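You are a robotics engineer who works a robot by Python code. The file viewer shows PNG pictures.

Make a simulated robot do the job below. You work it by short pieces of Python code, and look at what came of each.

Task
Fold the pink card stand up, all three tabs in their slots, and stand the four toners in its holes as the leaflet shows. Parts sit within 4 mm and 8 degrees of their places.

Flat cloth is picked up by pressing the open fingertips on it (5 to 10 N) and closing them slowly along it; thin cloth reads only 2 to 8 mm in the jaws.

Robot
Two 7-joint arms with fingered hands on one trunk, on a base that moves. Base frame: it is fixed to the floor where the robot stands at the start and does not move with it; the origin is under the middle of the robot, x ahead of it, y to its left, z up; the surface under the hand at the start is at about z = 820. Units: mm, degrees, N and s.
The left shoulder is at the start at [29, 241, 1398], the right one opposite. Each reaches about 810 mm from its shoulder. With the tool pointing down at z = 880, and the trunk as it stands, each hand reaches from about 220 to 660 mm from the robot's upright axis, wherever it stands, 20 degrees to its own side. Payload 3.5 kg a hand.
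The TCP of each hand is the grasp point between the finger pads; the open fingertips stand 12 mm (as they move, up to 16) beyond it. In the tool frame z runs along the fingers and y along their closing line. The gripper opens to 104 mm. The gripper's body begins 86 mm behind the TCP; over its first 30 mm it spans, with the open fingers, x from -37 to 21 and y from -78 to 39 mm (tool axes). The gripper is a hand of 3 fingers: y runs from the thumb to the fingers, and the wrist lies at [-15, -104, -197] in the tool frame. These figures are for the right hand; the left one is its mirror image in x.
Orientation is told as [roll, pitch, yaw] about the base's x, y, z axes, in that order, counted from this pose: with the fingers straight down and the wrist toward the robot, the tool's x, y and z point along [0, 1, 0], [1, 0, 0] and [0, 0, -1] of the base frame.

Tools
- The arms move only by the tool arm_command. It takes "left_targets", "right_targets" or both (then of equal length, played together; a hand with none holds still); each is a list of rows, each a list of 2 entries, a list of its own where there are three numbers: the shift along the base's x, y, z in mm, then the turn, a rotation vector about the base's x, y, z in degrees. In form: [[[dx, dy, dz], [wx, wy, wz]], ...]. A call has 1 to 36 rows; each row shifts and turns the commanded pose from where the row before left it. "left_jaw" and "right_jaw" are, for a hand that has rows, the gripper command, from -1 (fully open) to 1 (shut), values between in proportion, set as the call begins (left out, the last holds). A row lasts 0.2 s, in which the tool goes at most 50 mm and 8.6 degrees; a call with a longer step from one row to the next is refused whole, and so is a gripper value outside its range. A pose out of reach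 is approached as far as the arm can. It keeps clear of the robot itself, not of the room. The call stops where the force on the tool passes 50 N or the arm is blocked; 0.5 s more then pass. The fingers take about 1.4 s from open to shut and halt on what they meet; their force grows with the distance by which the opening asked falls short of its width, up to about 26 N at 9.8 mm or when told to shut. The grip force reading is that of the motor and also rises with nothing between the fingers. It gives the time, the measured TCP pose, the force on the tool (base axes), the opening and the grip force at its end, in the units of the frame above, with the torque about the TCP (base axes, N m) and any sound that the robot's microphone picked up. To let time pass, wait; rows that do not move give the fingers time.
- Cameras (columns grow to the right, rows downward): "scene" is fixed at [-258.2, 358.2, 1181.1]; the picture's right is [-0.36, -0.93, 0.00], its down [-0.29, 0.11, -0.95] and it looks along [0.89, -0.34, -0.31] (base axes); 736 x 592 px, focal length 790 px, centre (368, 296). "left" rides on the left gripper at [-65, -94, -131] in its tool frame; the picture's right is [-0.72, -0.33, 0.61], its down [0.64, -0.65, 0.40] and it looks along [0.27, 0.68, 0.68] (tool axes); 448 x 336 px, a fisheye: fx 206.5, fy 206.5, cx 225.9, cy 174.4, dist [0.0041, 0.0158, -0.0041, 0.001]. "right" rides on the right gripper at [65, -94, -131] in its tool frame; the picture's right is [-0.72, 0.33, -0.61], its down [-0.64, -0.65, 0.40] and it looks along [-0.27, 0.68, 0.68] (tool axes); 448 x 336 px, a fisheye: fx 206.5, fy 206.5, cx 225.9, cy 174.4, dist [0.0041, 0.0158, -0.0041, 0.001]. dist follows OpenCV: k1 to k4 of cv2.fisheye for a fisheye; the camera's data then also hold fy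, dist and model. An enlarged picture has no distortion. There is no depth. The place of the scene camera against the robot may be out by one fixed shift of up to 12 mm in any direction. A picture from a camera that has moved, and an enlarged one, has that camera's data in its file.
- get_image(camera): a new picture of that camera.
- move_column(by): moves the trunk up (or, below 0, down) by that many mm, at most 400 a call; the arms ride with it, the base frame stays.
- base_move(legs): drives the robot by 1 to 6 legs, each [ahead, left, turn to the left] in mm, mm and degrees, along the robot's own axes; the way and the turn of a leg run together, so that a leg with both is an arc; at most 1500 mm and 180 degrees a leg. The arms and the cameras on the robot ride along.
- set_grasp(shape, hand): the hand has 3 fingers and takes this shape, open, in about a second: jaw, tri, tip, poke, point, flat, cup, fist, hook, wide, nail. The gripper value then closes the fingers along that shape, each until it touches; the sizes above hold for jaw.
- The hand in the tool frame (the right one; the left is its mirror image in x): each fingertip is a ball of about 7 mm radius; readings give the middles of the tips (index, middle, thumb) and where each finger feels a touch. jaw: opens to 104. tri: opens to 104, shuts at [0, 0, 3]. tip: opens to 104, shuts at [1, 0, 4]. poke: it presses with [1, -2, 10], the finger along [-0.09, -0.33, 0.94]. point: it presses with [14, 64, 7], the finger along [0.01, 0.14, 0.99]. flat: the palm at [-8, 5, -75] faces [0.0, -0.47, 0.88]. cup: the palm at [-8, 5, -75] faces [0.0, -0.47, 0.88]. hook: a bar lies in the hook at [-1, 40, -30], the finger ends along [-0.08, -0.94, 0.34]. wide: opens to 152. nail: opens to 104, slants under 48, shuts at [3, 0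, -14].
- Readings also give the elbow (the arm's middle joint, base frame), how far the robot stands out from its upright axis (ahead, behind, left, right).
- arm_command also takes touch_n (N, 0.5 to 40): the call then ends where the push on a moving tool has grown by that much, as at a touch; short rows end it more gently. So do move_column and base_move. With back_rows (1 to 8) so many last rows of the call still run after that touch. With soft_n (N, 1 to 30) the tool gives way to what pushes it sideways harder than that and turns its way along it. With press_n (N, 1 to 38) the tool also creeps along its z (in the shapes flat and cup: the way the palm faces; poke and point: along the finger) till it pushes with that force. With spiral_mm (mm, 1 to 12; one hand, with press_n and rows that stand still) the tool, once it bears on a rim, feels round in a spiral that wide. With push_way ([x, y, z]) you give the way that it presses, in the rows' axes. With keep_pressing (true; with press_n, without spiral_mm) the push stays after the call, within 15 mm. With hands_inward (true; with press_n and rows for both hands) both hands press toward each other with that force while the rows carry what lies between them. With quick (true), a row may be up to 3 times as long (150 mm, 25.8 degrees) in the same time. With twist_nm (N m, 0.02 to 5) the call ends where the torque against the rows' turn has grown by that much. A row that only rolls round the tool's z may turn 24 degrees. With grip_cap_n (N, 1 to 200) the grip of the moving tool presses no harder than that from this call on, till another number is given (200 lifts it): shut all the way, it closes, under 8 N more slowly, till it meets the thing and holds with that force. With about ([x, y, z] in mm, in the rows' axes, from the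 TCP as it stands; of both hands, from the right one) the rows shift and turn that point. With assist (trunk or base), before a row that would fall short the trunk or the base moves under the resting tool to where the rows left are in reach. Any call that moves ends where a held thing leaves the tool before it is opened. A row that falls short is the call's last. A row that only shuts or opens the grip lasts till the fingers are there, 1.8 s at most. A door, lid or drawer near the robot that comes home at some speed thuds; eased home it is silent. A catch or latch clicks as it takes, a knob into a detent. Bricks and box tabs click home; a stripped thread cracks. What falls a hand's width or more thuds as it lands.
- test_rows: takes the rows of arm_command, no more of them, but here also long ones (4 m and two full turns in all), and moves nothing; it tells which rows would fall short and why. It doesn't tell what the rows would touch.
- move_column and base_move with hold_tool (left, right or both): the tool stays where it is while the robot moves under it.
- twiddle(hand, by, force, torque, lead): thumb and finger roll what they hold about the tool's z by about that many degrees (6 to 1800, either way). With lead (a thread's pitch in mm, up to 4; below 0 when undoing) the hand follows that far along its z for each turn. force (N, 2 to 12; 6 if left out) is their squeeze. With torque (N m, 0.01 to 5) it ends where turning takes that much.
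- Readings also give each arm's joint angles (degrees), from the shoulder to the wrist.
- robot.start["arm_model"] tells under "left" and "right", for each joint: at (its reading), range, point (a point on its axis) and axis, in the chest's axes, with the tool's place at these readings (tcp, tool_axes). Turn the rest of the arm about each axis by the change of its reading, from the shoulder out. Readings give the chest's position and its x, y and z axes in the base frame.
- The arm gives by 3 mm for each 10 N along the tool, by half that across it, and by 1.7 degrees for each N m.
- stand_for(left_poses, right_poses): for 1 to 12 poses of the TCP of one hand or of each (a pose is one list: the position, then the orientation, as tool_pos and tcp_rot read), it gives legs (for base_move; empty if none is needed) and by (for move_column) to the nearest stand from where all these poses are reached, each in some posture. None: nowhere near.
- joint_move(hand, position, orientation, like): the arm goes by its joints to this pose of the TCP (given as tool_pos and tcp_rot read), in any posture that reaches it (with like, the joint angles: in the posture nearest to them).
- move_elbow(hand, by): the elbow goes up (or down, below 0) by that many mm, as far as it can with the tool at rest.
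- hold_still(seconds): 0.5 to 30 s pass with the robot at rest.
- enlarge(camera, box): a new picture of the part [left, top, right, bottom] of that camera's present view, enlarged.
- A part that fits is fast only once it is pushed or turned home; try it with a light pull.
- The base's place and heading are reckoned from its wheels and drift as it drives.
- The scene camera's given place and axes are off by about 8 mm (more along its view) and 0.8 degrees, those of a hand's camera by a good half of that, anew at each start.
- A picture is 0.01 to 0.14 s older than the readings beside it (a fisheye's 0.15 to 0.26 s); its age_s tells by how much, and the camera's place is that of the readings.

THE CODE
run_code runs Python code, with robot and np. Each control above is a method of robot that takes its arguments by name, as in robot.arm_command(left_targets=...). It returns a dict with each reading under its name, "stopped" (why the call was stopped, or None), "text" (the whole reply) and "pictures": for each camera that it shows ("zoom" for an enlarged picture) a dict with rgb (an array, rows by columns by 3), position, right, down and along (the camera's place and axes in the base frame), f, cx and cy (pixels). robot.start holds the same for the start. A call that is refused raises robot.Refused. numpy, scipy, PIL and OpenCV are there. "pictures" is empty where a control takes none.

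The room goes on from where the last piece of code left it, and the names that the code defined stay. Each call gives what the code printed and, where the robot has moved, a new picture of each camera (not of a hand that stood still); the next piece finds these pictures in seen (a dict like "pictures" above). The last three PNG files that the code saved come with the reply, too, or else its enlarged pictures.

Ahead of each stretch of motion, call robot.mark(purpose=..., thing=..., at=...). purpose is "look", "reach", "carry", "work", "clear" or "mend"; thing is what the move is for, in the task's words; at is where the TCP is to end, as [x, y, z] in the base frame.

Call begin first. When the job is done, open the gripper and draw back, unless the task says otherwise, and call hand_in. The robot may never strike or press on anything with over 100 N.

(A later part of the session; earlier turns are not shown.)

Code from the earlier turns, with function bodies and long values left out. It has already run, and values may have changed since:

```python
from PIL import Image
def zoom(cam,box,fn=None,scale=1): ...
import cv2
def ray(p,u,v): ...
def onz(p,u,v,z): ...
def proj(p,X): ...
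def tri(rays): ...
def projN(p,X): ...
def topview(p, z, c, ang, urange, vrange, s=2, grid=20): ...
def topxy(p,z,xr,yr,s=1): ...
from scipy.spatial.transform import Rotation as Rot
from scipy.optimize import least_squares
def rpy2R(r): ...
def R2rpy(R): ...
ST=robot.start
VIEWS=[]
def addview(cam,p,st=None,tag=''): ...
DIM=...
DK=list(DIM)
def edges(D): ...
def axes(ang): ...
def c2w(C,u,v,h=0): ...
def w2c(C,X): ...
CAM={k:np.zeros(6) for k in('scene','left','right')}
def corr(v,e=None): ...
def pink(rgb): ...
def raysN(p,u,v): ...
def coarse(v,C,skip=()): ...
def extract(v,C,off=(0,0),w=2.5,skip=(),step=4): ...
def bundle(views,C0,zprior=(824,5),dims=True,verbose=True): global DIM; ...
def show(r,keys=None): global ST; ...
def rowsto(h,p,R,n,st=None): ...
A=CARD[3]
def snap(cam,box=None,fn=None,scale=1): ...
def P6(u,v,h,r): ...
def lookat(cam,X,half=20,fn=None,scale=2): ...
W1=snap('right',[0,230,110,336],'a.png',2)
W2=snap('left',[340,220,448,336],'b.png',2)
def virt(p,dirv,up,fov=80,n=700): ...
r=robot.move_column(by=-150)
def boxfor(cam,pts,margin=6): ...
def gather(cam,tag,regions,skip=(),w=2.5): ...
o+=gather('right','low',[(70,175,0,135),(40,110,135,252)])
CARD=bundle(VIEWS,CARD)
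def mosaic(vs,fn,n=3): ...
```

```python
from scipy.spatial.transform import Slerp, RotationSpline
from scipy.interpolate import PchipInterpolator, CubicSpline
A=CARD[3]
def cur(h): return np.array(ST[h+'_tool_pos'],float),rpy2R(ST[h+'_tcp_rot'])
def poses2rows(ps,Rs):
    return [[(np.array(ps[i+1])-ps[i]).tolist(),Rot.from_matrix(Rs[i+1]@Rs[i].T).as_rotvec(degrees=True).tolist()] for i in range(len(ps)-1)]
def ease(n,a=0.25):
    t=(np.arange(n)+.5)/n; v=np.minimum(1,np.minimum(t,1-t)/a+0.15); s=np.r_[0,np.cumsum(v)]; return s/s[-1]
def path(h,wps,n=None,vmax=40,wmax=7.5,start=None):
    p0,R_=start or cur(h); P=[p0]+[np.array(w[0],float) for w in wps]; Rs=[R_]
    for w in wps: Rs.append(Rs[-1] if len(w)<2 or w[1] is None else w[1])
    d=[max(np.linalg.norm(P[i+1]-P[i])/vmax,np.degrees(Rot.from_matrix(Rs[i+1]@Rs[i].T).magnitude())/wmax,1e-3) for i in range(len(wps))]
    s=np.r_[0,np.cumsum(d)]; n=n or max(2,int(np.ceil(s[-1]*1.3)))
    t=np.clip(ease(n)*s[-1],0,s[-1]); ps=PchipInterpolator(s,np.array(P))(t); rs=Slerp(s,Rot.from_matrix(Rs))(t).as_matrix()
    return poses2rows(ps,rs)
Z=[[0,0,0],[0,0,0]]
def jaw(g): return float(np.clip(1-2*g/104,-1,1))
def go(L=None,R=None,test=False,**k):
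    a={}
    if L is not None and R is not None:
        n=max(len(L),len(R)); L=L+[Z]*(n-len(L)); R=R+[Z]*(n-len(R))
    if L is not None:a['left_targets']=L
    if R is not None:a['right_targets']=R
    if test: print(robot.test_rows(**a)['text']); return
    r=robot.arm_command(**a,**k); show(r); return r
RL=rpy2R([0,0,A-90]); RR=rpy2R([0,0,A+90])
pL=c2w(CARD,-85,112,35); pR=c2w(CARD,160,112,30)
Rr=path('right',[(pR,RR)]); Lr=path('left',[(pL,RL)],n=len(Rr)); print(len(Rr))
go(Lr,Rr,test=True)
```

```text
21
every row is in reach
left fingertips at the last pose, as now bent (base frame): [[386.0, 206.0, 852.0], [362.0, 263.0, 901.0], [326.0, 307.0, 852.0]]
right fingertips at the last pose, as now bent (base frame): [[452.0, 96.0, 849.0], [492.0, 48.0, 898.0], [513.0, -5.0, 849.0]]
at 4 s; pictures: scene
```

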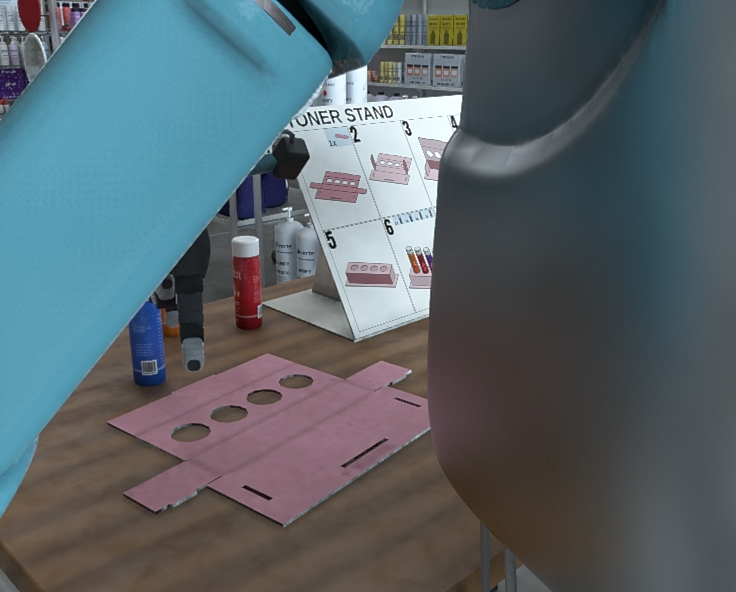

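```python
robot.mark(purpose='reach',thing='pink card stand: right side flap',at=pR.tolist())
r=go(Lr,Rr,right_jaw=jaw(44))
print(r['chest position'],r['left_elbow'],r['right_elbow'])
```

```text
stopped: None t 8.8
left pos [357.1 254.3 854.2] uvh [-82.2 111.7  33. ] rot [0.0, 0.4, -59.2] F(uvz) [-0.1 -1.1 -0.4] gap 98.4 gf 0.1
    tips [[0.2, 57.8, 2.3], [9.0, -4.3, -47.3], [0.5, -60.2, 2.6]] q [0.7, 52.2, -13.7, 118.9, 67.1, -61.8, -32.7]
right pos [481.4  46.8 851.1] uvh [159.7 112.5  29.9] rot [0.0, -0.2, 120.7] F(uvz) [ 0.8 -0.  -0.2] gap 44.1 gf 0.1
    tips [[0.9, 29.7, -13.8], [-9.1, -3.3, -46.2], [1.4, -30.1, -15.2]] q [63.6, -7.0, -56.3, 35.4, 80.1, -81.3, -90.4]
    left joints allow a turn about the tool's z of : [190.0, -120.0]
    right joints allow a turn about the tool's z of : [140.0, 0.0]
[35.0, 0.0, 1247.8] [67.2, 473.5, 1055.6] [313.1, -181.9, 1104.4]
at 9 s; pictures: scene, right, left
```

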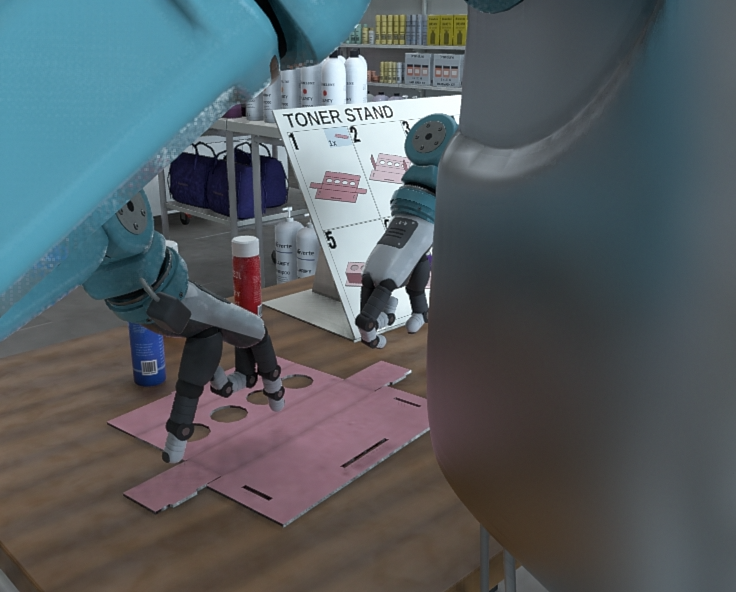

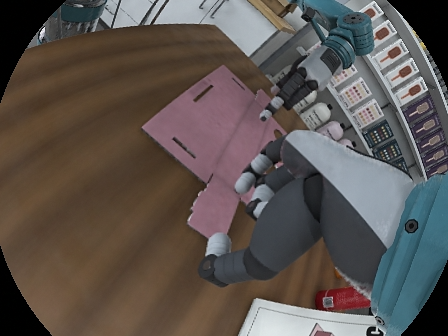

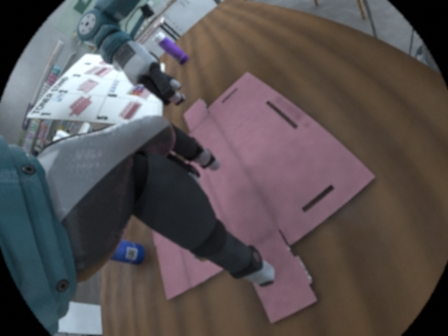

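```python
o=gather('left','hover',[(-175,-60,0,135),(-60,125,0,90)],skip=('hole','far','tab'))
o+=gather('right','hover',[(70,175,0,135),(-125,70,0,90)],skip=('hole','far','tab','tside','wfar'))
def bundle(views,C0,zprior=(823,5),dims=True,verbose=True,vs=(0.6,0.12)):
    global DIM
    groups=sorted({(v['cam'],v['tag']) for v in views if v['cam']!='scene'}); nd=len(DK)
    x0=np.r_[C0,CAM['scene'],CAM['left'],CAM['right'],[DIM[k] for k in DK],np.zeros(6*len(groups))]
    def res(x,det=False):
        C=x[:4]; cam={'scene':x[4:10],'left':x[10:16],'right':x[16:22]}; D=dict(zip(DK,x[22:22+nd])); E=edges(D); G=x[22+nd:].reshape(-1,6)
        P=np.array([e[1] for e in E]);N=np.array([e[3] for e in E]); r=[]
        for v in views:
            o=v['obs']; e=cam[v['cam']]
            if v['cam']!='scene': e=e+G[groups.index((v['cam'],v['tag']))]
            p=corr(v,e); d=raysN(p,o[:,1]+0.0,o[:,2]+0.0)
            X=p['position']+d*((C[2]-p['position'][2])/d[:,2])[:,None]
            q=w2c(C,X)[:,:2]; i=o[:,0].astype(int)
            r.append(((q-P[i])*N[i]).sum(1))
        if det: return r
        pr=[x[4:7]/9,x[7:10]/0.6,x[10:13]/3,x[13:16]/0.4,x[16:19]/3,x[19:22]/0.4,[(C[2]-zprior[0])/zprior[1]],(x[22:22+nd]-x0[22:22+nd])/(5 if dims else 0.01),(G/np.repeat(vs,3)).ravel()]
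        rr=np.concatenate(r)/0.3; rr=np.sign(rr)*np.sqrt(np.log1p(rr**2))*0.4
        return np.r_[rr,np.concatenate(pr)]
    s=least_squares(res,x0,x_scale=1.0); x=s.x
    cov=np.linalg.inv(s.jac.T@s.jac); sd=np.sqrt(np.diag(cov))
    CAM['scene'],CAM['left'],CAM['right']=x[4:10],x[10:16],x[16:22]; DIM=dict(zip(DK,x[22:22+nd]))
    if verbose:
        print('card',np.round(x[:4],2).tolist(),'sd',np.round(sd[:4],2).tolist()); print({k:np.round(c,2).tolist() for k,c in CAM.items()}); print({k:round(float(a),2) for k,a in DIM.items()})
        print([round(float(np.median(np.abs(r))),2) for r in res(x,True)])
        for g,e in zip(groups,x[22+nd:].reshape(-1,6)): print(g,np.round(e,2).tolist())
    return x[:4]
CARD=bundle(VIEWS,CARD)
mosaic(o,'a.png',2)
snap('scene',[345,280,440,375],'b.png',1.5);
snap('right',[185,155,285,295],'c.png',2);
```

```text
left [217. 123. 420. 324.] [-4.  0.] 27
left [200.  65. 330. 194.] [-4.  0.] 96
right [ 86.  94. 245. 253.] [-9. 12.] 101
right [152.  55. 257. 157.] [-10.  12.] 110
card [306.37, 132.81, 823.08, 30.93] sd [0.65, 0.62, 1.99, 0.15]
{'scene': [-3.3, 4.93, -1.01, 0.07, 0.45, 0.07], 'left': [5.75, -1.26, 2.36, 0.42, -0.16, -0.43], 'right': [3.03, 2.54, -2.59, 0.37, -0.38, 0.06]}
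{'bw': 123.51, 'bd': 88.0, 'tw': 108.51, 'far': 249.48, 'wu': 173.47, 'wv0': 90.16, 'wv1': 132.59, 'hp': 48.14, 'hv': 169.82, 'hr': 18.64, 'su': 105.31, 'sw': 2.35, 'sv0': 31.37, 'sv1': 63.19, 'fv': 18.16, 'fu': 31.86, 'tabv': 252.66}
[0.12, 0.07, 0.12, 0.07, 0.07, 0.17, 0.06, 0.08, 0.07, 0.01, 0.08, 0.09, 0.16, 0.11, 0.11, 0.18, 0.06, 0.06, 0.09]
('left', 'hover') [-0.02, -0.0, -0.18, 0.01, -0.01, -0.07]
('left', 'low') [0.28, 0.06, -0.29, -0.07, 0.01, 0.01]
('left', 'start') [-0.04, -0.11, 0.57, 0.1, -0.02, 0.02]
('right', 'hover') [0.2, -0.09, 0.07, 0.06, 0.04, 0.12]
('right', 'low') [0.43, 0.41, -0.03, -0.07, 0.05, -0.01]
('right', 'start') [-0.51, -0.22, -0.14, 0.05, -0.12, -0.11]
at 9 s; pictures: a.png, b.png, c.png
```

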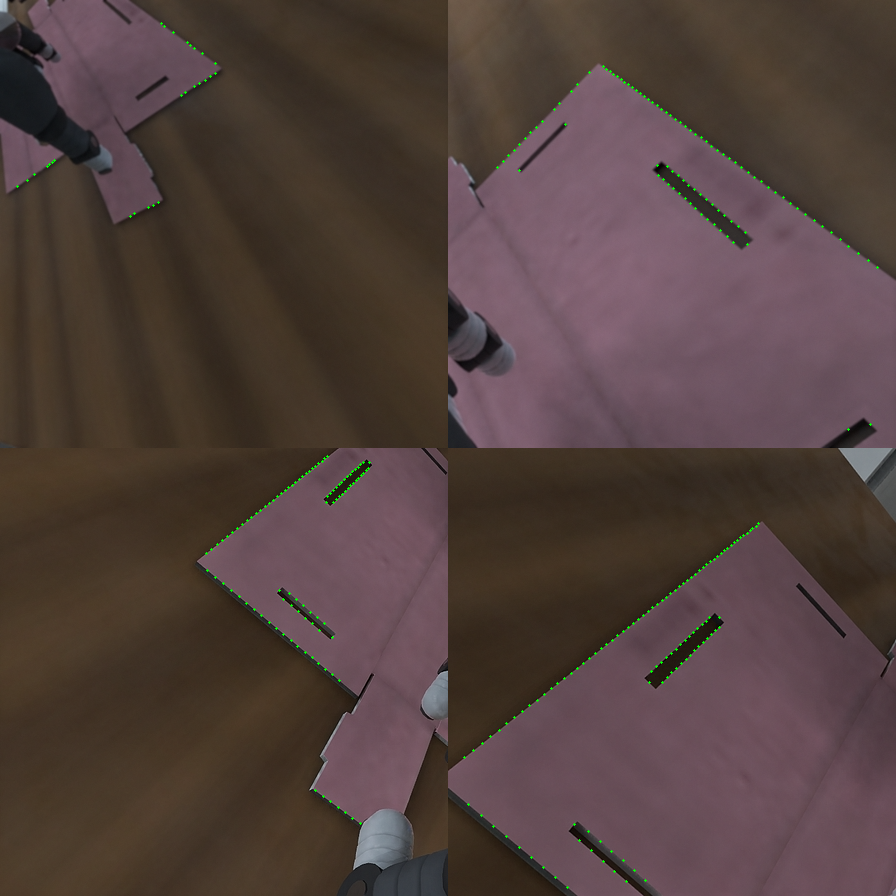

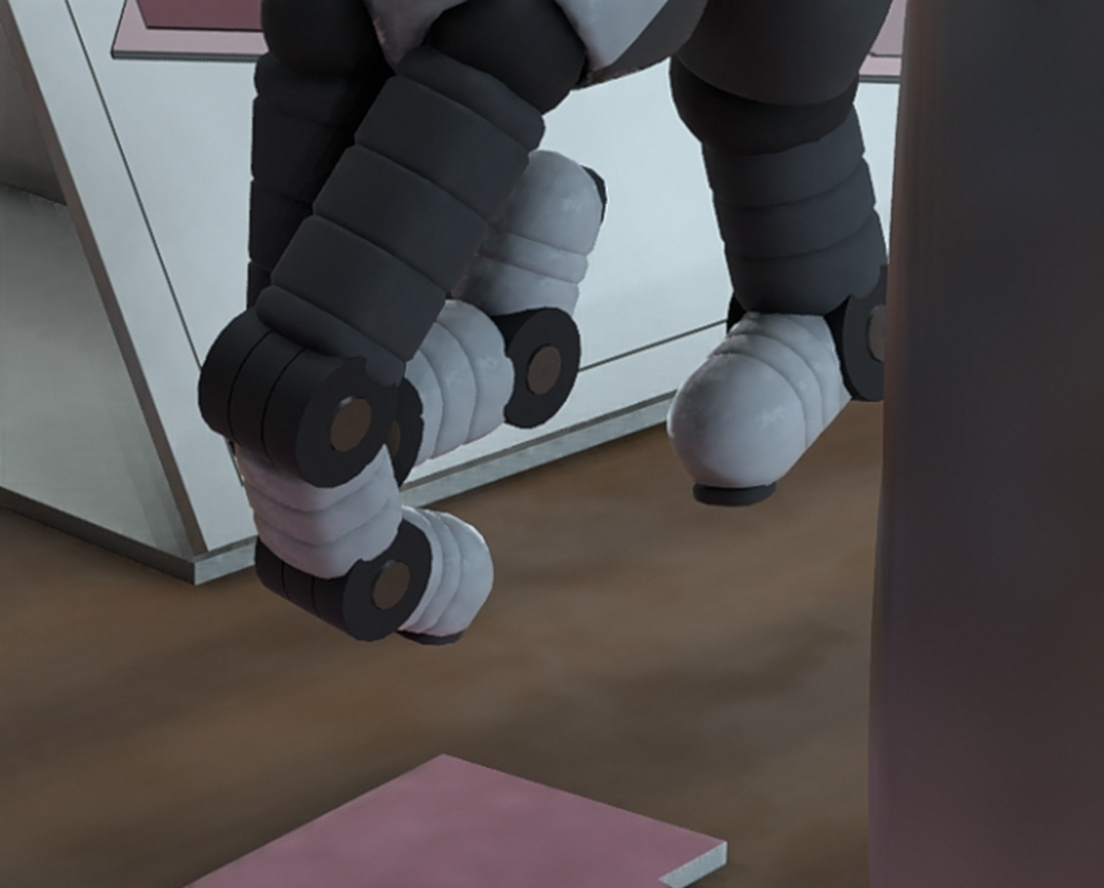

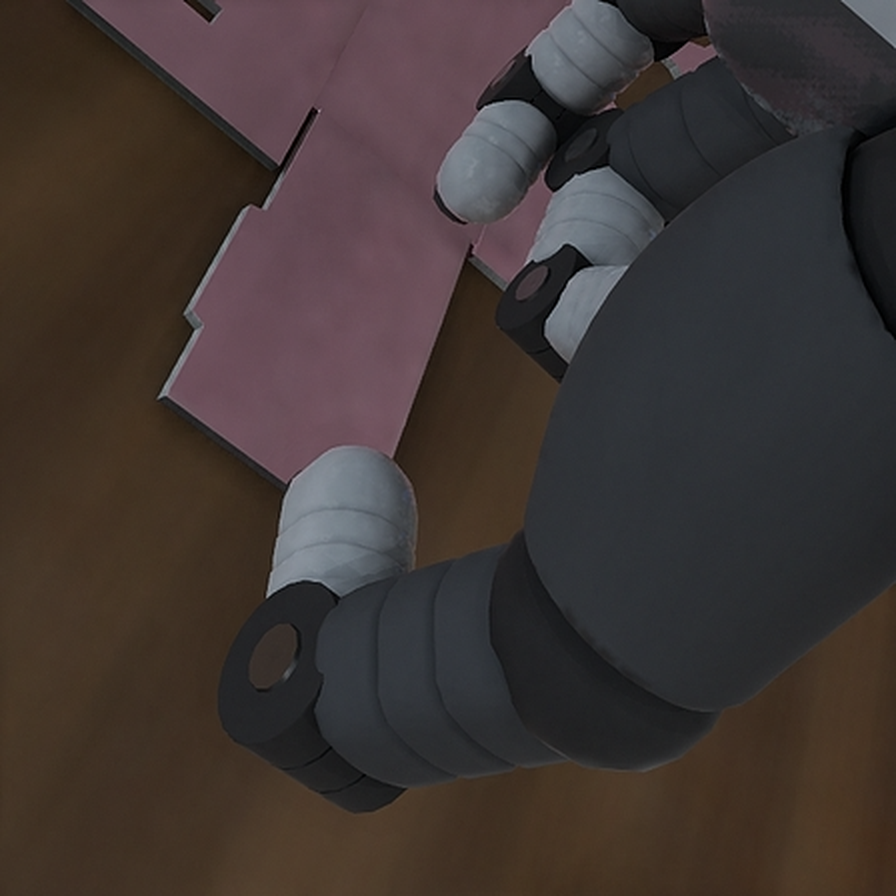

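```python
A=CARD[3]; eu,ev=axes(A); ez=np.array([0,0,1.])
def rot(ax,deg): return Rot.from_rotvec(np.array(ax)*np.radians(deg)).as_matrix()
def tipw(h,i,st=None):
    st=st or ST
    return np.array(st[h+'_tool_pos'])+rpy2R(st[h+'_tcp_rot'])@np.array(st[h+'_fingertips'][i])
def tcp_for(h,i,uvh,R,tip=None): return c2w(CARD,*uvh)-R@np.array(ST[h+'_fingertips'][i] if tip is None else tip)
def show(r):
    global ST
    ST=r
    print('stopped:',r.get('stopped'),'t',r.get('time_s'))
    eu,ev=axes(CARD[3])
    for h in('left','right'):
        p=np.array(r[h+'_tool_pos']); F=np.array(r[h+'_force'])
        print(h,'uvh',w2c(CARD,p),'rot',r[h+'_tcp_rot'],'F(uvz)',np.array([F@eu,F@ev,F[2]]),'gap',r[h+'_finger_gap'],'gf',r[h+'_grasp_force'],'| index',w2c(CARD,tipw(h,0)),'thumb',w2c(CARD,tipw(h,2)))
        print('     q',r[h+'_joint angles'])
    for k in r:
        if k not in robot.start and 'joints allow' not in k: print('   ',k,':',r[k])
RL=rpy2R([0,0,A-90]); RR=rot(ev,11)@rpy2R([0,0,A+90])
pL=c2w(CARD,-85,111,13); pR=tcp_for('right',2,(186,110,11),RR)
print(w2c(CARD,pR))
Rr=path('right',[(pR,RR)],n=5); Lr=path('left',[(pL,RL)],n=5)
go(Lr,Rr,test=True)
ps=[tcp_for('right',2,(105.3+70*np.cos(t),110,7+70*np.sin(t)),RR) for t in np.radians([0,20,40,60,80,100,115])]
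go(R=Rr+poses2rows([pR]+ps,[RR]*8),test=True)
```

```text
[153.6 111.4   1.8]
right hand would fall short: row 3, 4 (row 3: the arm is stretched; short by 4.0 mm and 2.0 degrees; the last pose is in reach with the trunk moved by -100.0 mm; with assist the robot looks for a place from which the rows are in reach)
left fingertips at the last pose, as now bent (base frame): [[387.0, 214.0, 834.0], [363.0, 272.0, 883.0], [326.0, 315.0, 834.0]]
right fingertips at the last pose, as now bent (base frame): [[467.0, 80.0, 844.0], [496.0, 52.0, 871.0], [497.0, 30.0, 834.0]]
right hand would fall short: row 3, 4 (row 3: the arm is stretched; short by 4.0 mm and 2.0 degrees; another posture of the arm reaches the last pose; with assist the robot looks for a place from which the rows are in reach)
right fingertips at the last pose, as now bent (base frame): [[411.0, 174.0, 904.0], [439.0, 146.0, 930.0], [441.0, 124.0, 894.0]]
at 9 s; pictures: scene
```

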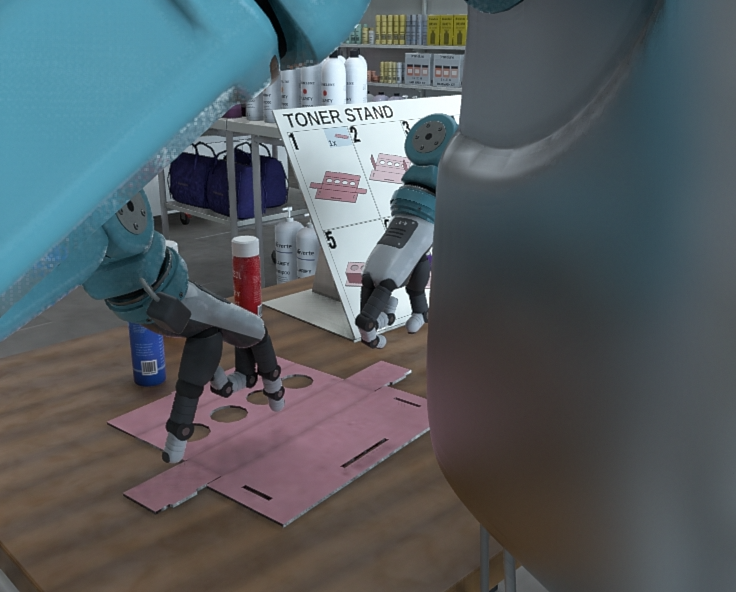

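```python
AM=robot.start['arm_model']
def fk(h,q,st=None):
    st=st or ST; m=AM[h]; R=np.eye(3); t=np.zeros(3); pts=[]
    for a0,a,p,ax in zip(m['at'],q,m['point'],m['axis']):
        p=np.array(p);ax=np.array(ax)/np.linalg.norm(ax); pts.append(R@p+t)
        Q=Rot.from_rotvec(ax*np.radians(a-a0)).as_matrix(); t=t+R@(p-Q@p); R=R@Q
    Cx=np.array(st['chest axes']).T; c=np.array(st['chest position'])
    return c+Cx@(R@np.array(m['tcp'])+t),Cx@R@np.array(m['tool_axes']).T,[c+Cx@p for p in pts]
def ik(h,p,R,q0=None,wq=0.02):
    q0=np.array(ST[h+'_joint angles'] if q0 is None else q0,float); rg=np.array(AM[h]['range'])
    def f(q):
        a,b,_=fk(h,q); return np.r_[a-p,Rot.from_matrix(b@R.T).as_rotvec(degrees=True)*3,(q-q0)*wq]
    s=least_squares(f,np.clip(q0,rg[:,0]+2.1,rg[:,1]-2.1),bounds=(rg[:,0]+2,rg[:,1]-2))
    return s.x,np.linalg.norm(s.fun[:6])
def wdist(h,p,R):
    sh=fk(h,ST[h+'_joint angles'])[2][1]; w=p+R@np.array([-15 if h=='right' else 15,-104,-197]); return np.linalg.norm(w-sh)
print(fk('right',ST['right_joint angles'])[0],ST['right_tool_pos'],wdist('right',*cur('right')))
for yaw in(90,80,75,70,65):
    Ry=rpy2R([0,0,A+yaw]); R=rot(-Ry[:,0]*np.sign(-Ry[:,0]@ev),10)@Ry
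    ps=[tcp_for('right',2,(105.3+r_*np.cos(t),106,7+r_*np.sin(t)),R) for r_,t in zip([80,70,70,70,70,70,70],np.radians([0,20,40,60,80,100,115]))]
    print(yaw,[round(wdist('right',p,R)) for p in ps],ik('right',ps[0],R),ik('right',ps[-1],R))
```

```text
[482.4  46.4 850.6] [481.4, 46.8, 851.1] 569.3530487833752
90 [594, 582, 573, 565, 561, 560, 562] (array([  65.4,  -14.3,  -50.4,   11.4,   86.1,  -79. , -109.6]), np.float64(6.968503662289776)) (array([ 59.8, -13.9, -55.1,  42.2,  82.2, -78.2, -81.3]), np.float64(0.0049517161763831434))
80 [578, 566, 556, 548, 544, 543, 545] (array([ 60.1,  -8.3, -50.3,  26.2,  85.2, -74.3, -95.8]), np.float64(0.011906401865690657)) (array([ 55.8,  -9.5, -55.1,  53.2,  77.8, -72.2, -68.7]), np.float64(0.012203827087342464))
75 [570, 557, 547, 540, 535, 534, 536] (array([ 56.8,  -4.6, -50.4,  35.7,  83.6, -71. , -87.7]), np.float64(0.0033759704845680166)) (array([ 53.9,  -7.9, -54.8,  57.7,  74.7, -69.5, -62.6]), np.float64(0.014878562147094623))
70 [561, 549, 539, 531, 526, 525, 527] (array([ 54.2,  -2. , -50.3,  42.5,  81.6, -67.7, -80.7]), np.float64(0.008941148012506365)) (array([ 52. ,  -6.7, -54.2,  61.8,  70.8, -67.2, -56.5]), np.float64(0.017317389673495776))
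65 [553, 541, 530, 522, 518, 517, 519] (array([ 52. ,  -0. , -50. ,  48.1,  79.1, -64.5, -74.1]), np.float64(0.012662804098506227)) (array([ 49.8,  -5.9, -53.1,  65.5,  66.1, -65.5, -50.5]), np.float64(0.019579079148990444))
at 9 s; pictures: none, as the robot has not moved
```

```python
Ry=rpy2R([0,0,A+75]); RR=rot(-Ry[:,0]*np.sign(-Ry[:,0]@ev),10)@Ry
pR=tcp_for('right',2,(185,106,12),RR)
Rr=path('right',[(pR,RR)],n=5); Lr=path('left',[(pL,RL)],n=5)
robot.mark(purpose='reach',thing='pink card stand: right side flap',at=pR.tolist())
r=go(Lr,Rr)
robot.mark(purpose='work',thing='pink card stand: hold it down',at=c2w(CARD,-85,111,9).tolist())
r=go(L=[Z]*3,press_n=12,keep_pressing=True)
print(r['text'])
```

```text
stopped: None t 10.2
left uvh [-86.5 112.2  12.4] rot [0.2, 0.0, -59.0] F(uvz) [-0.1  0.4  0.5] gap 98.4 gf 0.1 | index [-28.7 112.5  10.1] thumb [-146.7  112.7    9.8]
     q [-1.0, 51.8, -13.7, 115.6, 68.1, -58.9, -37.0]
right uvh [156.1 116.3   2.3] rot [-0.1, -9.7, 106.2] F(uvz) [-0.6 -0.6 -0.4] gap 44.1 gf 0.1 | index [129.8 122.2  20.9] thumb [186.9 106.7  12.2]
     q [61.2, -2.0, -65.7, 36.1, 98.8, -66.2, -87.3]
stopped: None t 11.1
left uvh [-85.  111.3   7.1] rot [0.5, -0.2, -59.3] F(uvz) [-2.4 -1.3 14.5] gap 98.4 gf 0.0 | index [-27.1 111.3   5. ] thumb [-146.1  111.7    6. ]
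     q [-0.8, 51.0, -14.4, 114.3, 67.8, -58.1, -38.1]
right uvh [154.8 115.4   2.3] rot [-0.2, -9.7, 106.3] F(uvz) [-0.   1.2 -0.4] gap 44.1 gf 0.1 | index [128.5 121.2  20.9] thumb [185.6 105.8  12.2]
     q [61.2, -2.0, -65.7, 36.1, 98.7, -66.3, -87.4]
    left_mean force : [-0.53, 0.21, 5.46]
    left_still pressing with : 12
    left_touch : [[-1.2, 59.0, 5.8], None, [-0.6, -60.9, 7.4]]
    right_mean force : [0.01, -0.06, 0.02]
time_s: 11.1
left_tool_pos: [358.2, 262.9, 830.2]
left_tcp_rot: [0.5, -0.2, -59.3]
left_force: [-2.3, 1.4, 14.5]
left_mean force: [-0.53, 0.21, 5.46]
left_still pressing with: 12
left_ft_torque: [-0.03, 0.0, 0.0]
left_finger_gap: 98.4
left_grasp_force: 0.0
left_shape: nail
left_fingertips: [[0.2, 57.8, 2.3], [9.0, -4.3, -47.3], [0.1, -61.2, 0.9]]
left_touch: [[-1.2, 59.0, 5.8], -, [-0.6, -60.9, 7.4]]
left_joint angles: [-0.8, 51.0, -14.4, 114.3, 67.8, -58.1, -38.1]
left_elbow: [62.0, 470.2, 1049.6]
right_tool_pos: [484.9, 59.3, 825.4]
right_tcp_rot: [-0.2, -9.7, 106.3]
right_force: [1.0, 0.6, -0.4]
right_mean force: [0.01, -0.06, 0.02]
right_ft_torque: [-0.01, 0.04, 0.01]
right_finger_gap: 44.1
right_grasp_force: 0.1
right_shape: nail
right_fingertips: [[0.9, 29.7, -13.8], [-9.1, -3.3, -46.2], [1.4, -30.1, -15.2]]
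right_joint angles: [61.2, -2.0, -65.7, 36.1, 98.7, -66.3, -87.4]
right_elbow: [307.2, -205.9, 1089.7]
left joints allow a turn about the tool's z of: [180.0, -100.0]
trunk travel left (down, up): [-343.0, 411.0]
robot x, y, heading: [0.7, -1.2, 0.2]
stands out: [586.0, 240.0, 547.0, 301.0]
chest position: [33.5, -0.8, 1249.5]
chest axes: [[0.9955, 0.0001, -0.0945], [-0.0001, 1.0, 0.0004], [0.0945, -0.0004, 0.9955]]
at 11 s; pictures: scene, right, left
```

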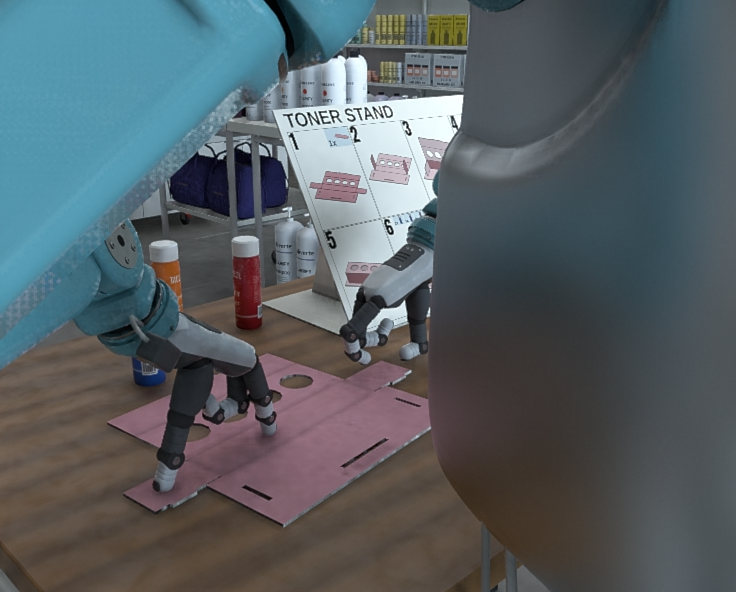

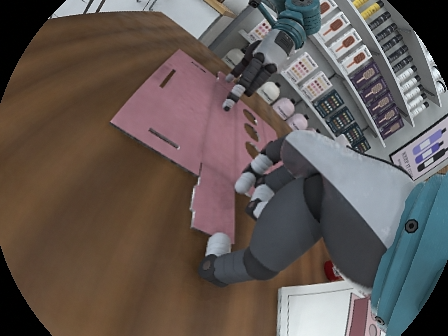

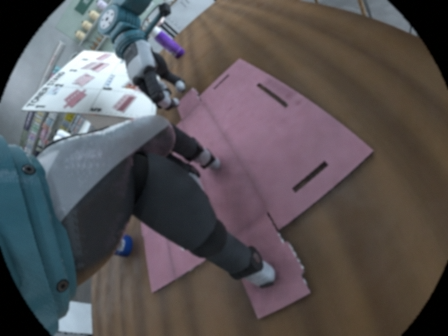

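```python
def mv(du=0,dv=0,dh=0,n=1): 
    d=(du*eu+dv*ev+dh*ez)/n; return [[d.tolist(),[0,0,0]] for i in range(n)]
robot.mark(purpose='reach',thing='pink card stand: right side flap',at=(cur('right')[0]-6*ez).tolist())
r=go(R=mv(-2,0,-9,n=6),touch_n=2.5)
snap('scene',[370,325,435,385],'a.png',1.5);
```

```text
stopped: stopped in row 6 (right hand): the force on the tool changed by as much as was asked; the commanded pose now lies on the row's line, as far along as the tool got t 13.1
left uvh [-85.2 111.3   7.1] rot [0.5, -0.1, -59.3] F(uvz) [-1.2 -1.7 12.4] gap 100.0 gf 0.0 | index [-27.9 110.9   4. ] thumb [-145.4  112.3    5.2]
     q [-0.8, 51.2, -14.3, 114.6, 67.7, -58.2, -37.9]
right uvh [152.6 115.9  -4.7] rot [-0.2, -9.7, 106.3] F(uvz) [-0.2  0.1  1.3] gap 44.1 gf 0.1 | index [126.3 121.8  13.9] thumb [183.4 106.3   5.2]
     q [63.8, -2.2, -75.8, 33.8, 109.6, -62.8, -89.9]
    left_still pressing with : 12
    left_touch : [[-0.5, 56.8, 7.0], None, [-0.6, -60.2, 6.9]]
    right_touch : [None, None, [-2.6, -32.4, -6.8]]
    stopped in row 6 (right hand) : the force on the tool changed by as much as was asked; the commanded pose now lies on the row's line, as far along as the tool got
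at 13 s; pictures: scene, right, a.png
```

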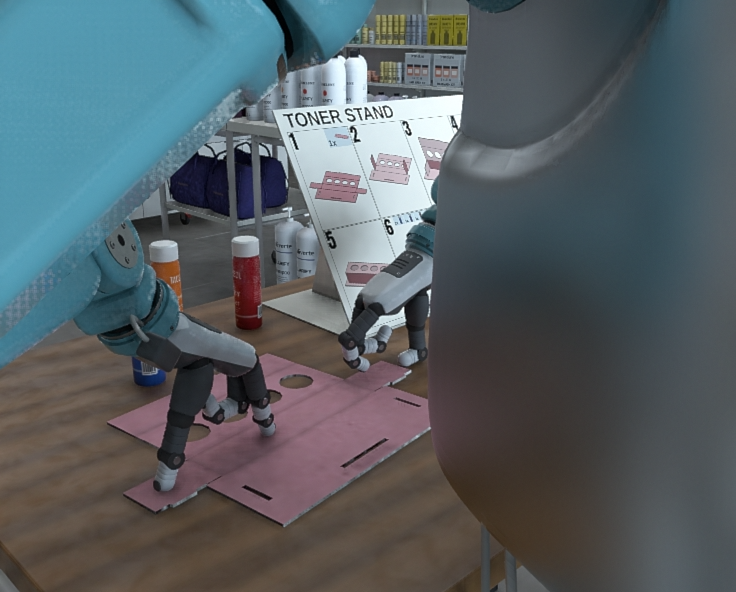

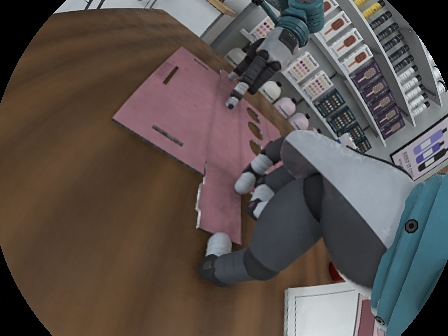

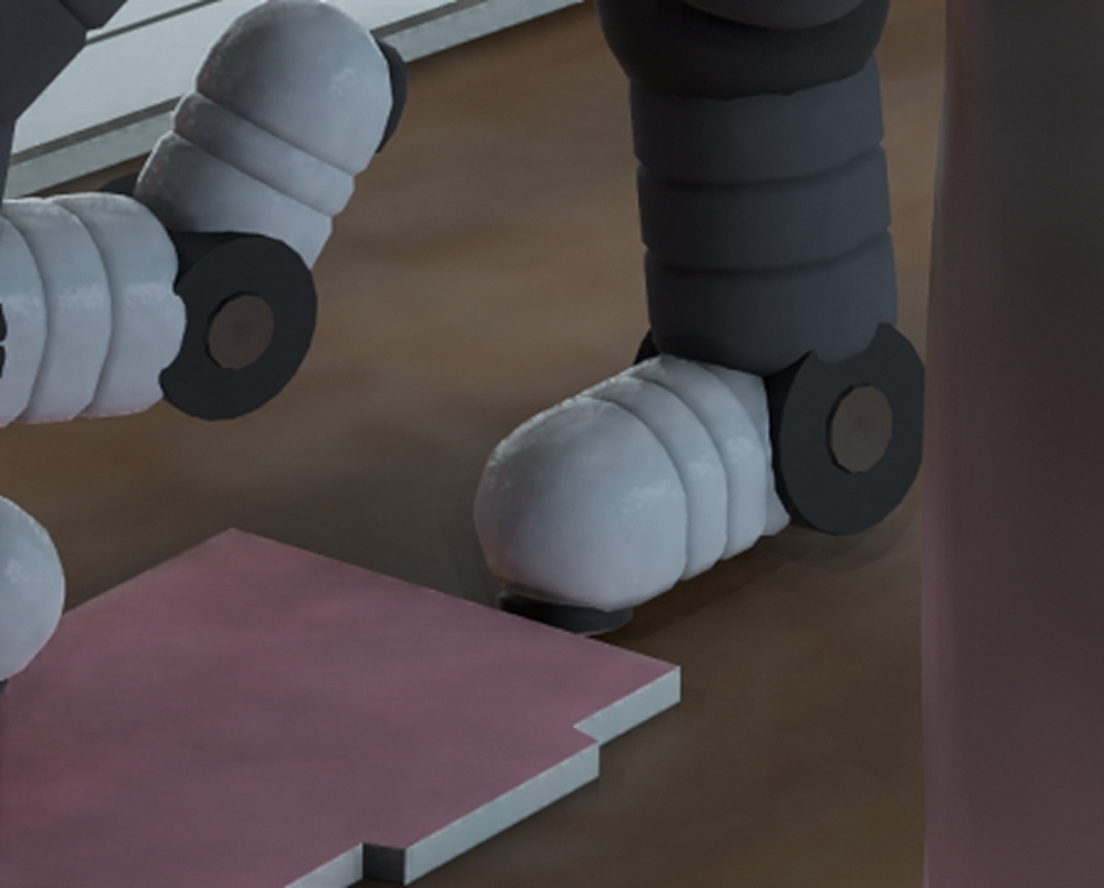

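```python
robot.mark(purpose='work',thing='pink card stand: get under the right side flap',at=(cur('right')[0]-9*eu).tolist())
r=go(R=mv(-9,0,-0.5,n=9),touch_n=4.5)
snap('scene',[370,325,435,385],'a.png',1.5);
snap('right',[185,205,255,275],'b.png',2);
```

```text
stopped: stopped in row 8 (right hand): the force on the tool changed by as much as was asked; the commanded pose now lies on the row's line, as far along as the tool got t 15.1
left uvh [-84.4 111.7   6.9] rot [0.4, -0.1, -59.3] F(uvz) [-2.7 -0.5 10.1] gap 102.3 gf 0.1 | index [-24.5 111.8   4.6] thumb [-143.6  112.3    4.5]
     q [-0.9, 51.4, -14.1, 114.7, 68.0, -58.2, -37.9]
right uvh [149.9 116.   -5.7] rot [-0.2, -9.5, 106.5] F(uvz) [1.9 0.2 2.2] gap 43.5 gf 0.2 | index [123.5 121.8  12.8] thumb [180.7 106.5   4.3]
     q [65.0, -1.8, -80.2, 34.8, 113.6, -61.2, -89.5]
    left_still pressing with : 12
    left_touch : [[0.4, 59.4, 5.9], None, [-0.2, -58.7, 6.7]]
    right_touch : [None, None, [1.6, -30.1, -7.3]]
    stopped in row 8 (right hand) : the force on the tool changed by as much as was asked; the commanded pose now lies on the row's line, as far along as the tool got
at 15 s; pictures: scene, a.png, b.png
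```

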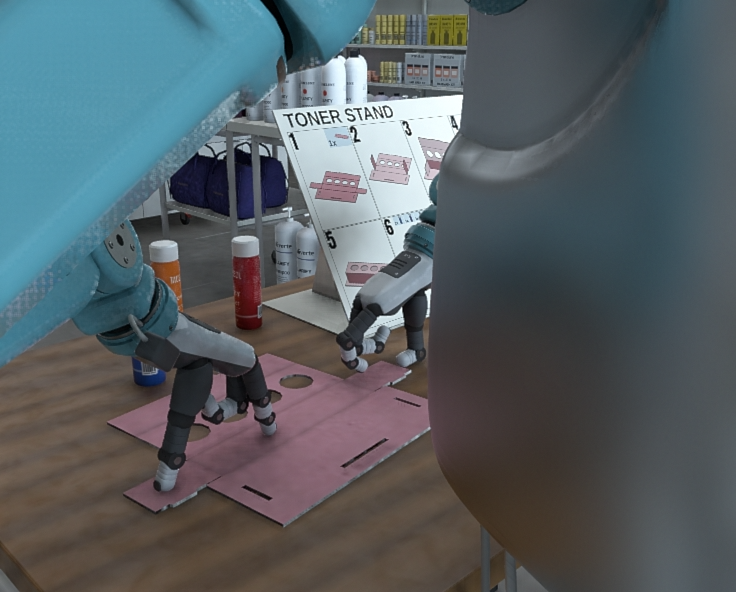

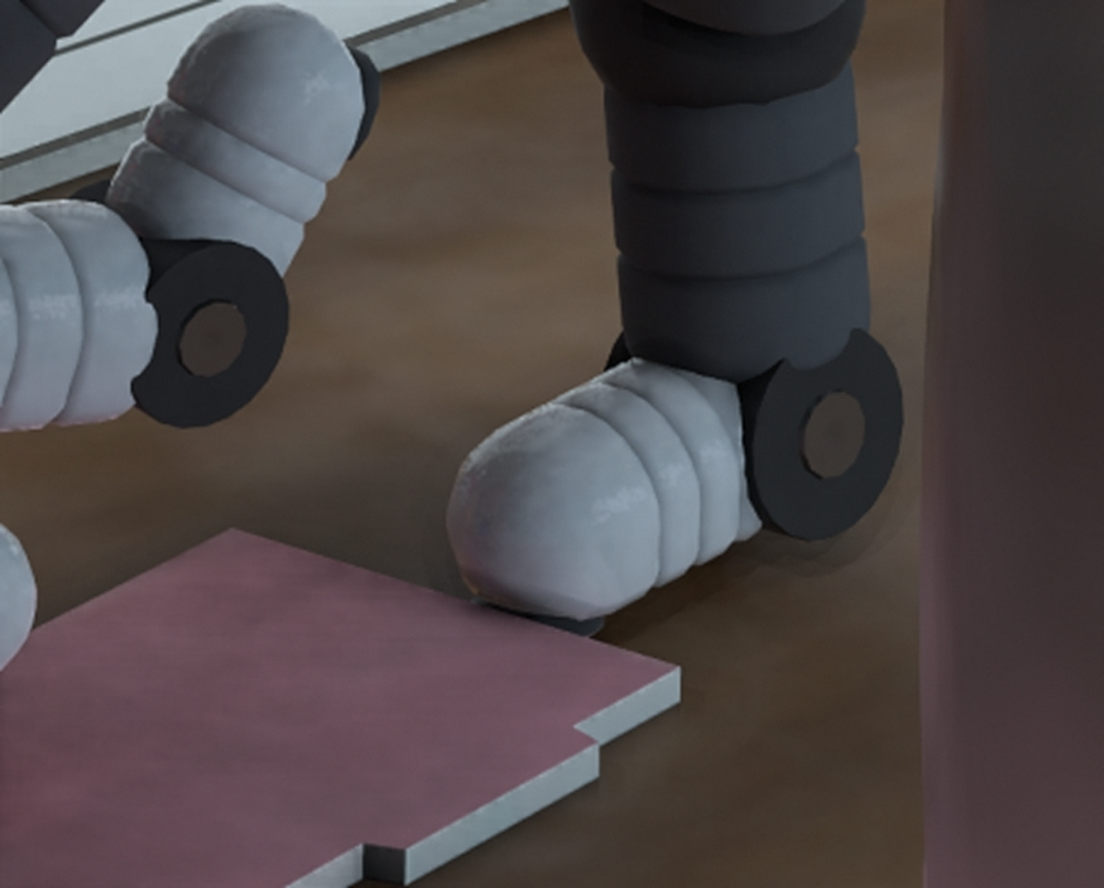

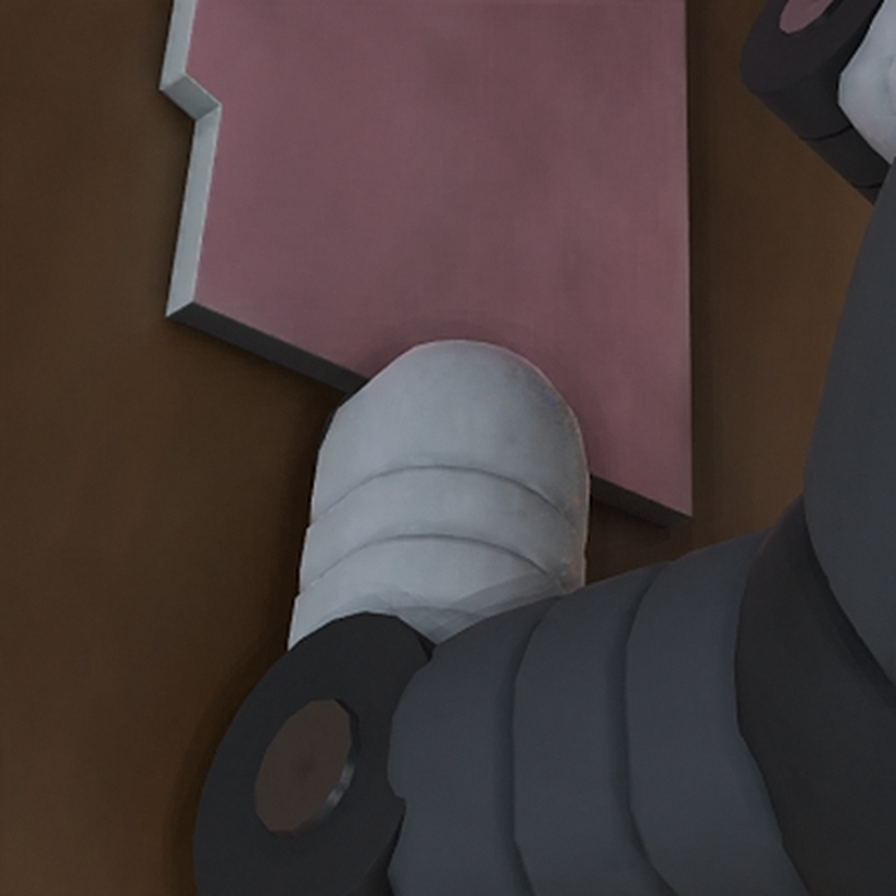

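```python
r=go(R=mv(-4,0,0,n=8)+[Z]*3,touch_n=7)
snap('scene',[370,325,435,385],'a.png',1.5);
snap('right',[185,205,255,275],'b.png',2);
```

```text
stopped: None t 17.6
left uvh [-85.9 112.3   6.6] rot [0.4, -0.1, -59.3] F(uvz) [-3.2 -0.2 12.1] gap 96.5 gf 0.1 | index [-27.4 110.7   4.6] thumb [-145.3  112.5    5.7]
     q [-1.0, 51.5, -14.1, 114.6, 68.1, -58.2, -38.1]
right uvh [148.4 114.9  -4.2] rot [-0.1, -9.5, 106.0] F(uvz) [7.6 0.7 2.9] gap 44.3 gf 0.0 | index [122.  121.   14.3] thumb [179.1 105.2   5.8]
     q [65.0, -1.5, -80.3, 35.6, 113.4, -60.8, -88.7]
    left_mean force : [-1.64, 2.64, 12.33]
    left_still pressing with : 12
    left_touch : [[-0.6, 59.4, 6.5], None, [-2.7, -62.8, 7.3]]
    right_mean force : [4.64, -5.26, 2.97]
    right_touch : [None, None, [3.9, -28.0, -8.7]]
at 18 s; pictures: scene, left, a.png, b.png
```

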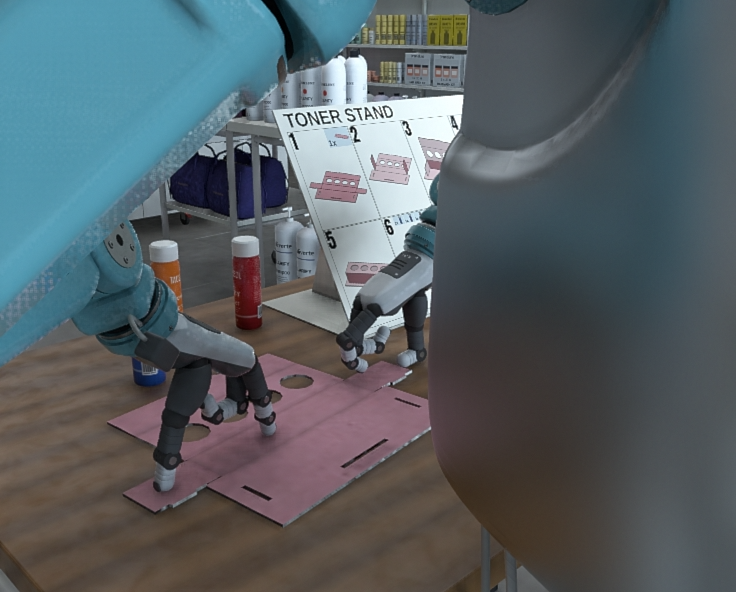

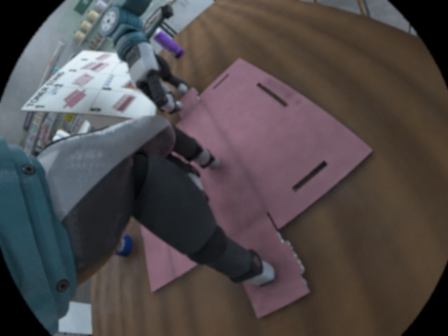

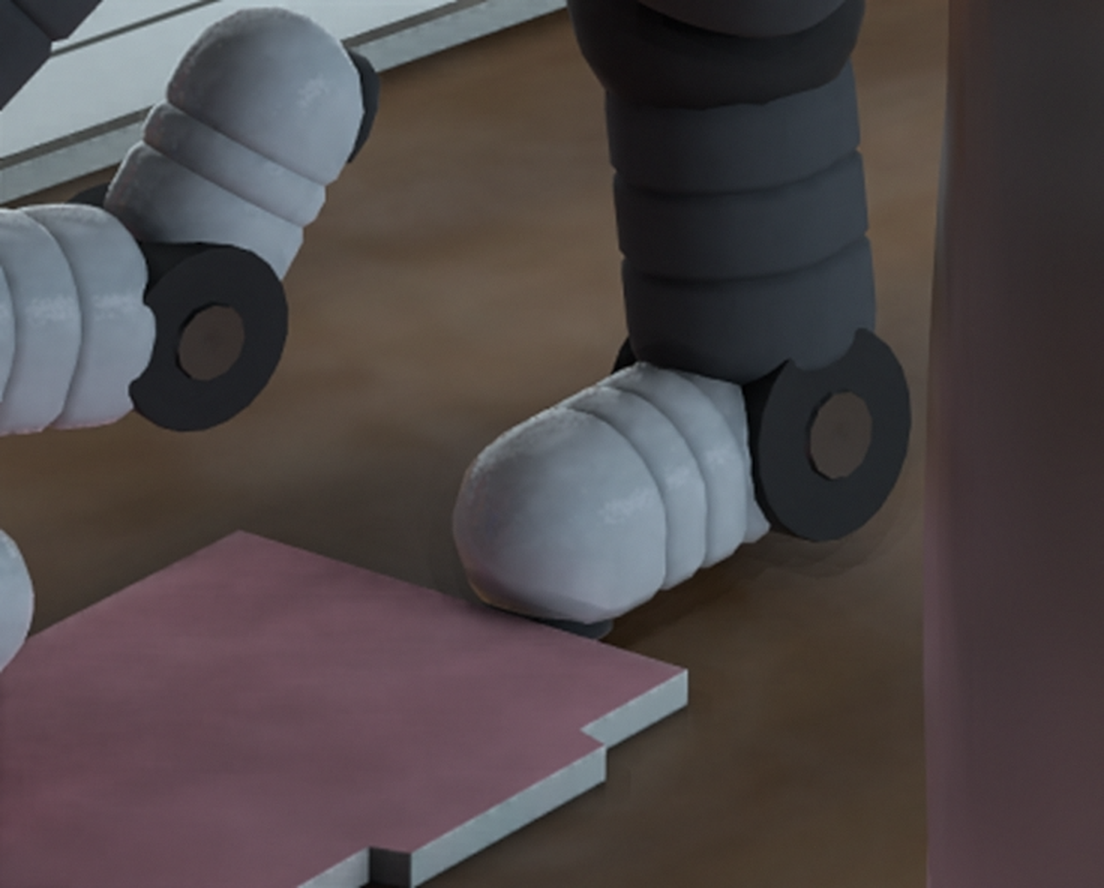

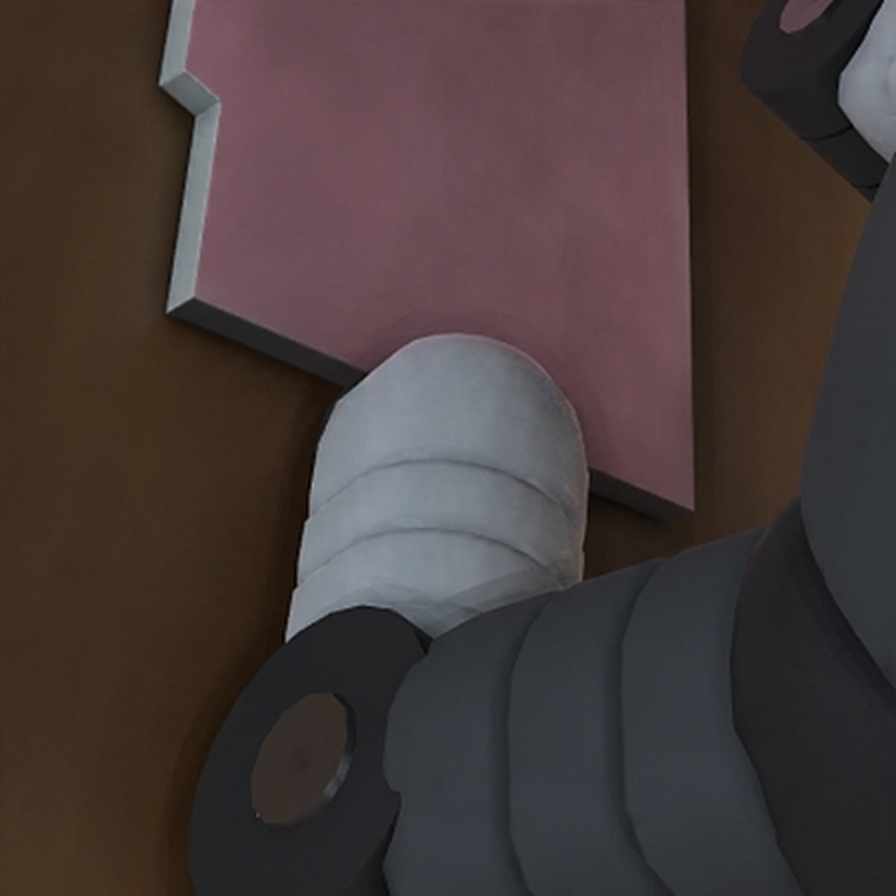

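```python
def arc(r0,t0,t1,n,dr=0,sgn=1):
    t=np.radians(np.linspace(t0,t1,n+1)); rr=r0+np.linspace(0,dr,n+1)
    P=np.outer(sgn*rr*np.cos(t),eu)+np.outer(rr*np.sin(t),ez)
    return [[d.tolist(),[0,0,0]] for d in np.diff(P,axis=0)]
robot.mark(purpose='work',thing='pink card stand: fold the right side flap up',at=(cur('right')[0]+10*ez).tolist())
r=go(R=arc(68,0,9,5,dr=-0.3)+[Z]*2)
snap('scene',[370,320,435,385],'a.png',1.5);
```

```text
stopped: None t 20.4
left uvh [-83.9 111.3   8.5] rot [0.4, -0.8, -59.3] F(uvz) [ 1.6 -0.6 12.8] gap 87.0 gf 0.1 | index [-31.5 111.    5.4] thumb [-142.1  110.1    6.6]
     q [-1.1, 51.4, -13.9, 114.6, 68.7, -57.8, -38.5]
right uvh [146.5 114.7   5.8] rot [0.0, -9.8, 106.0] F(uvz) [ 5.3 -0.6  0.8] gap 43.6 gf 0.1 | index [120.3 120.8  24.5] thumb [177.3 105.1  15.7]
     q [65.5, 0.1, -80.5, 39.6, 112.8, -60.3, -85.7]
    left_mean force : [-0.32, 0.1, 13.15]
    left_still pressing with : 12
    left_touch : [[-2.9, 57.3, 9.2], None, [-4.7, -64.2, 9.0]]
    right_mean force : [2.76, -5.04, 0.17]
    right_touch : [None, None, [6.8, -24.8, -7.7]]
at 21 s; pictures: scene, right, left, a.png
```

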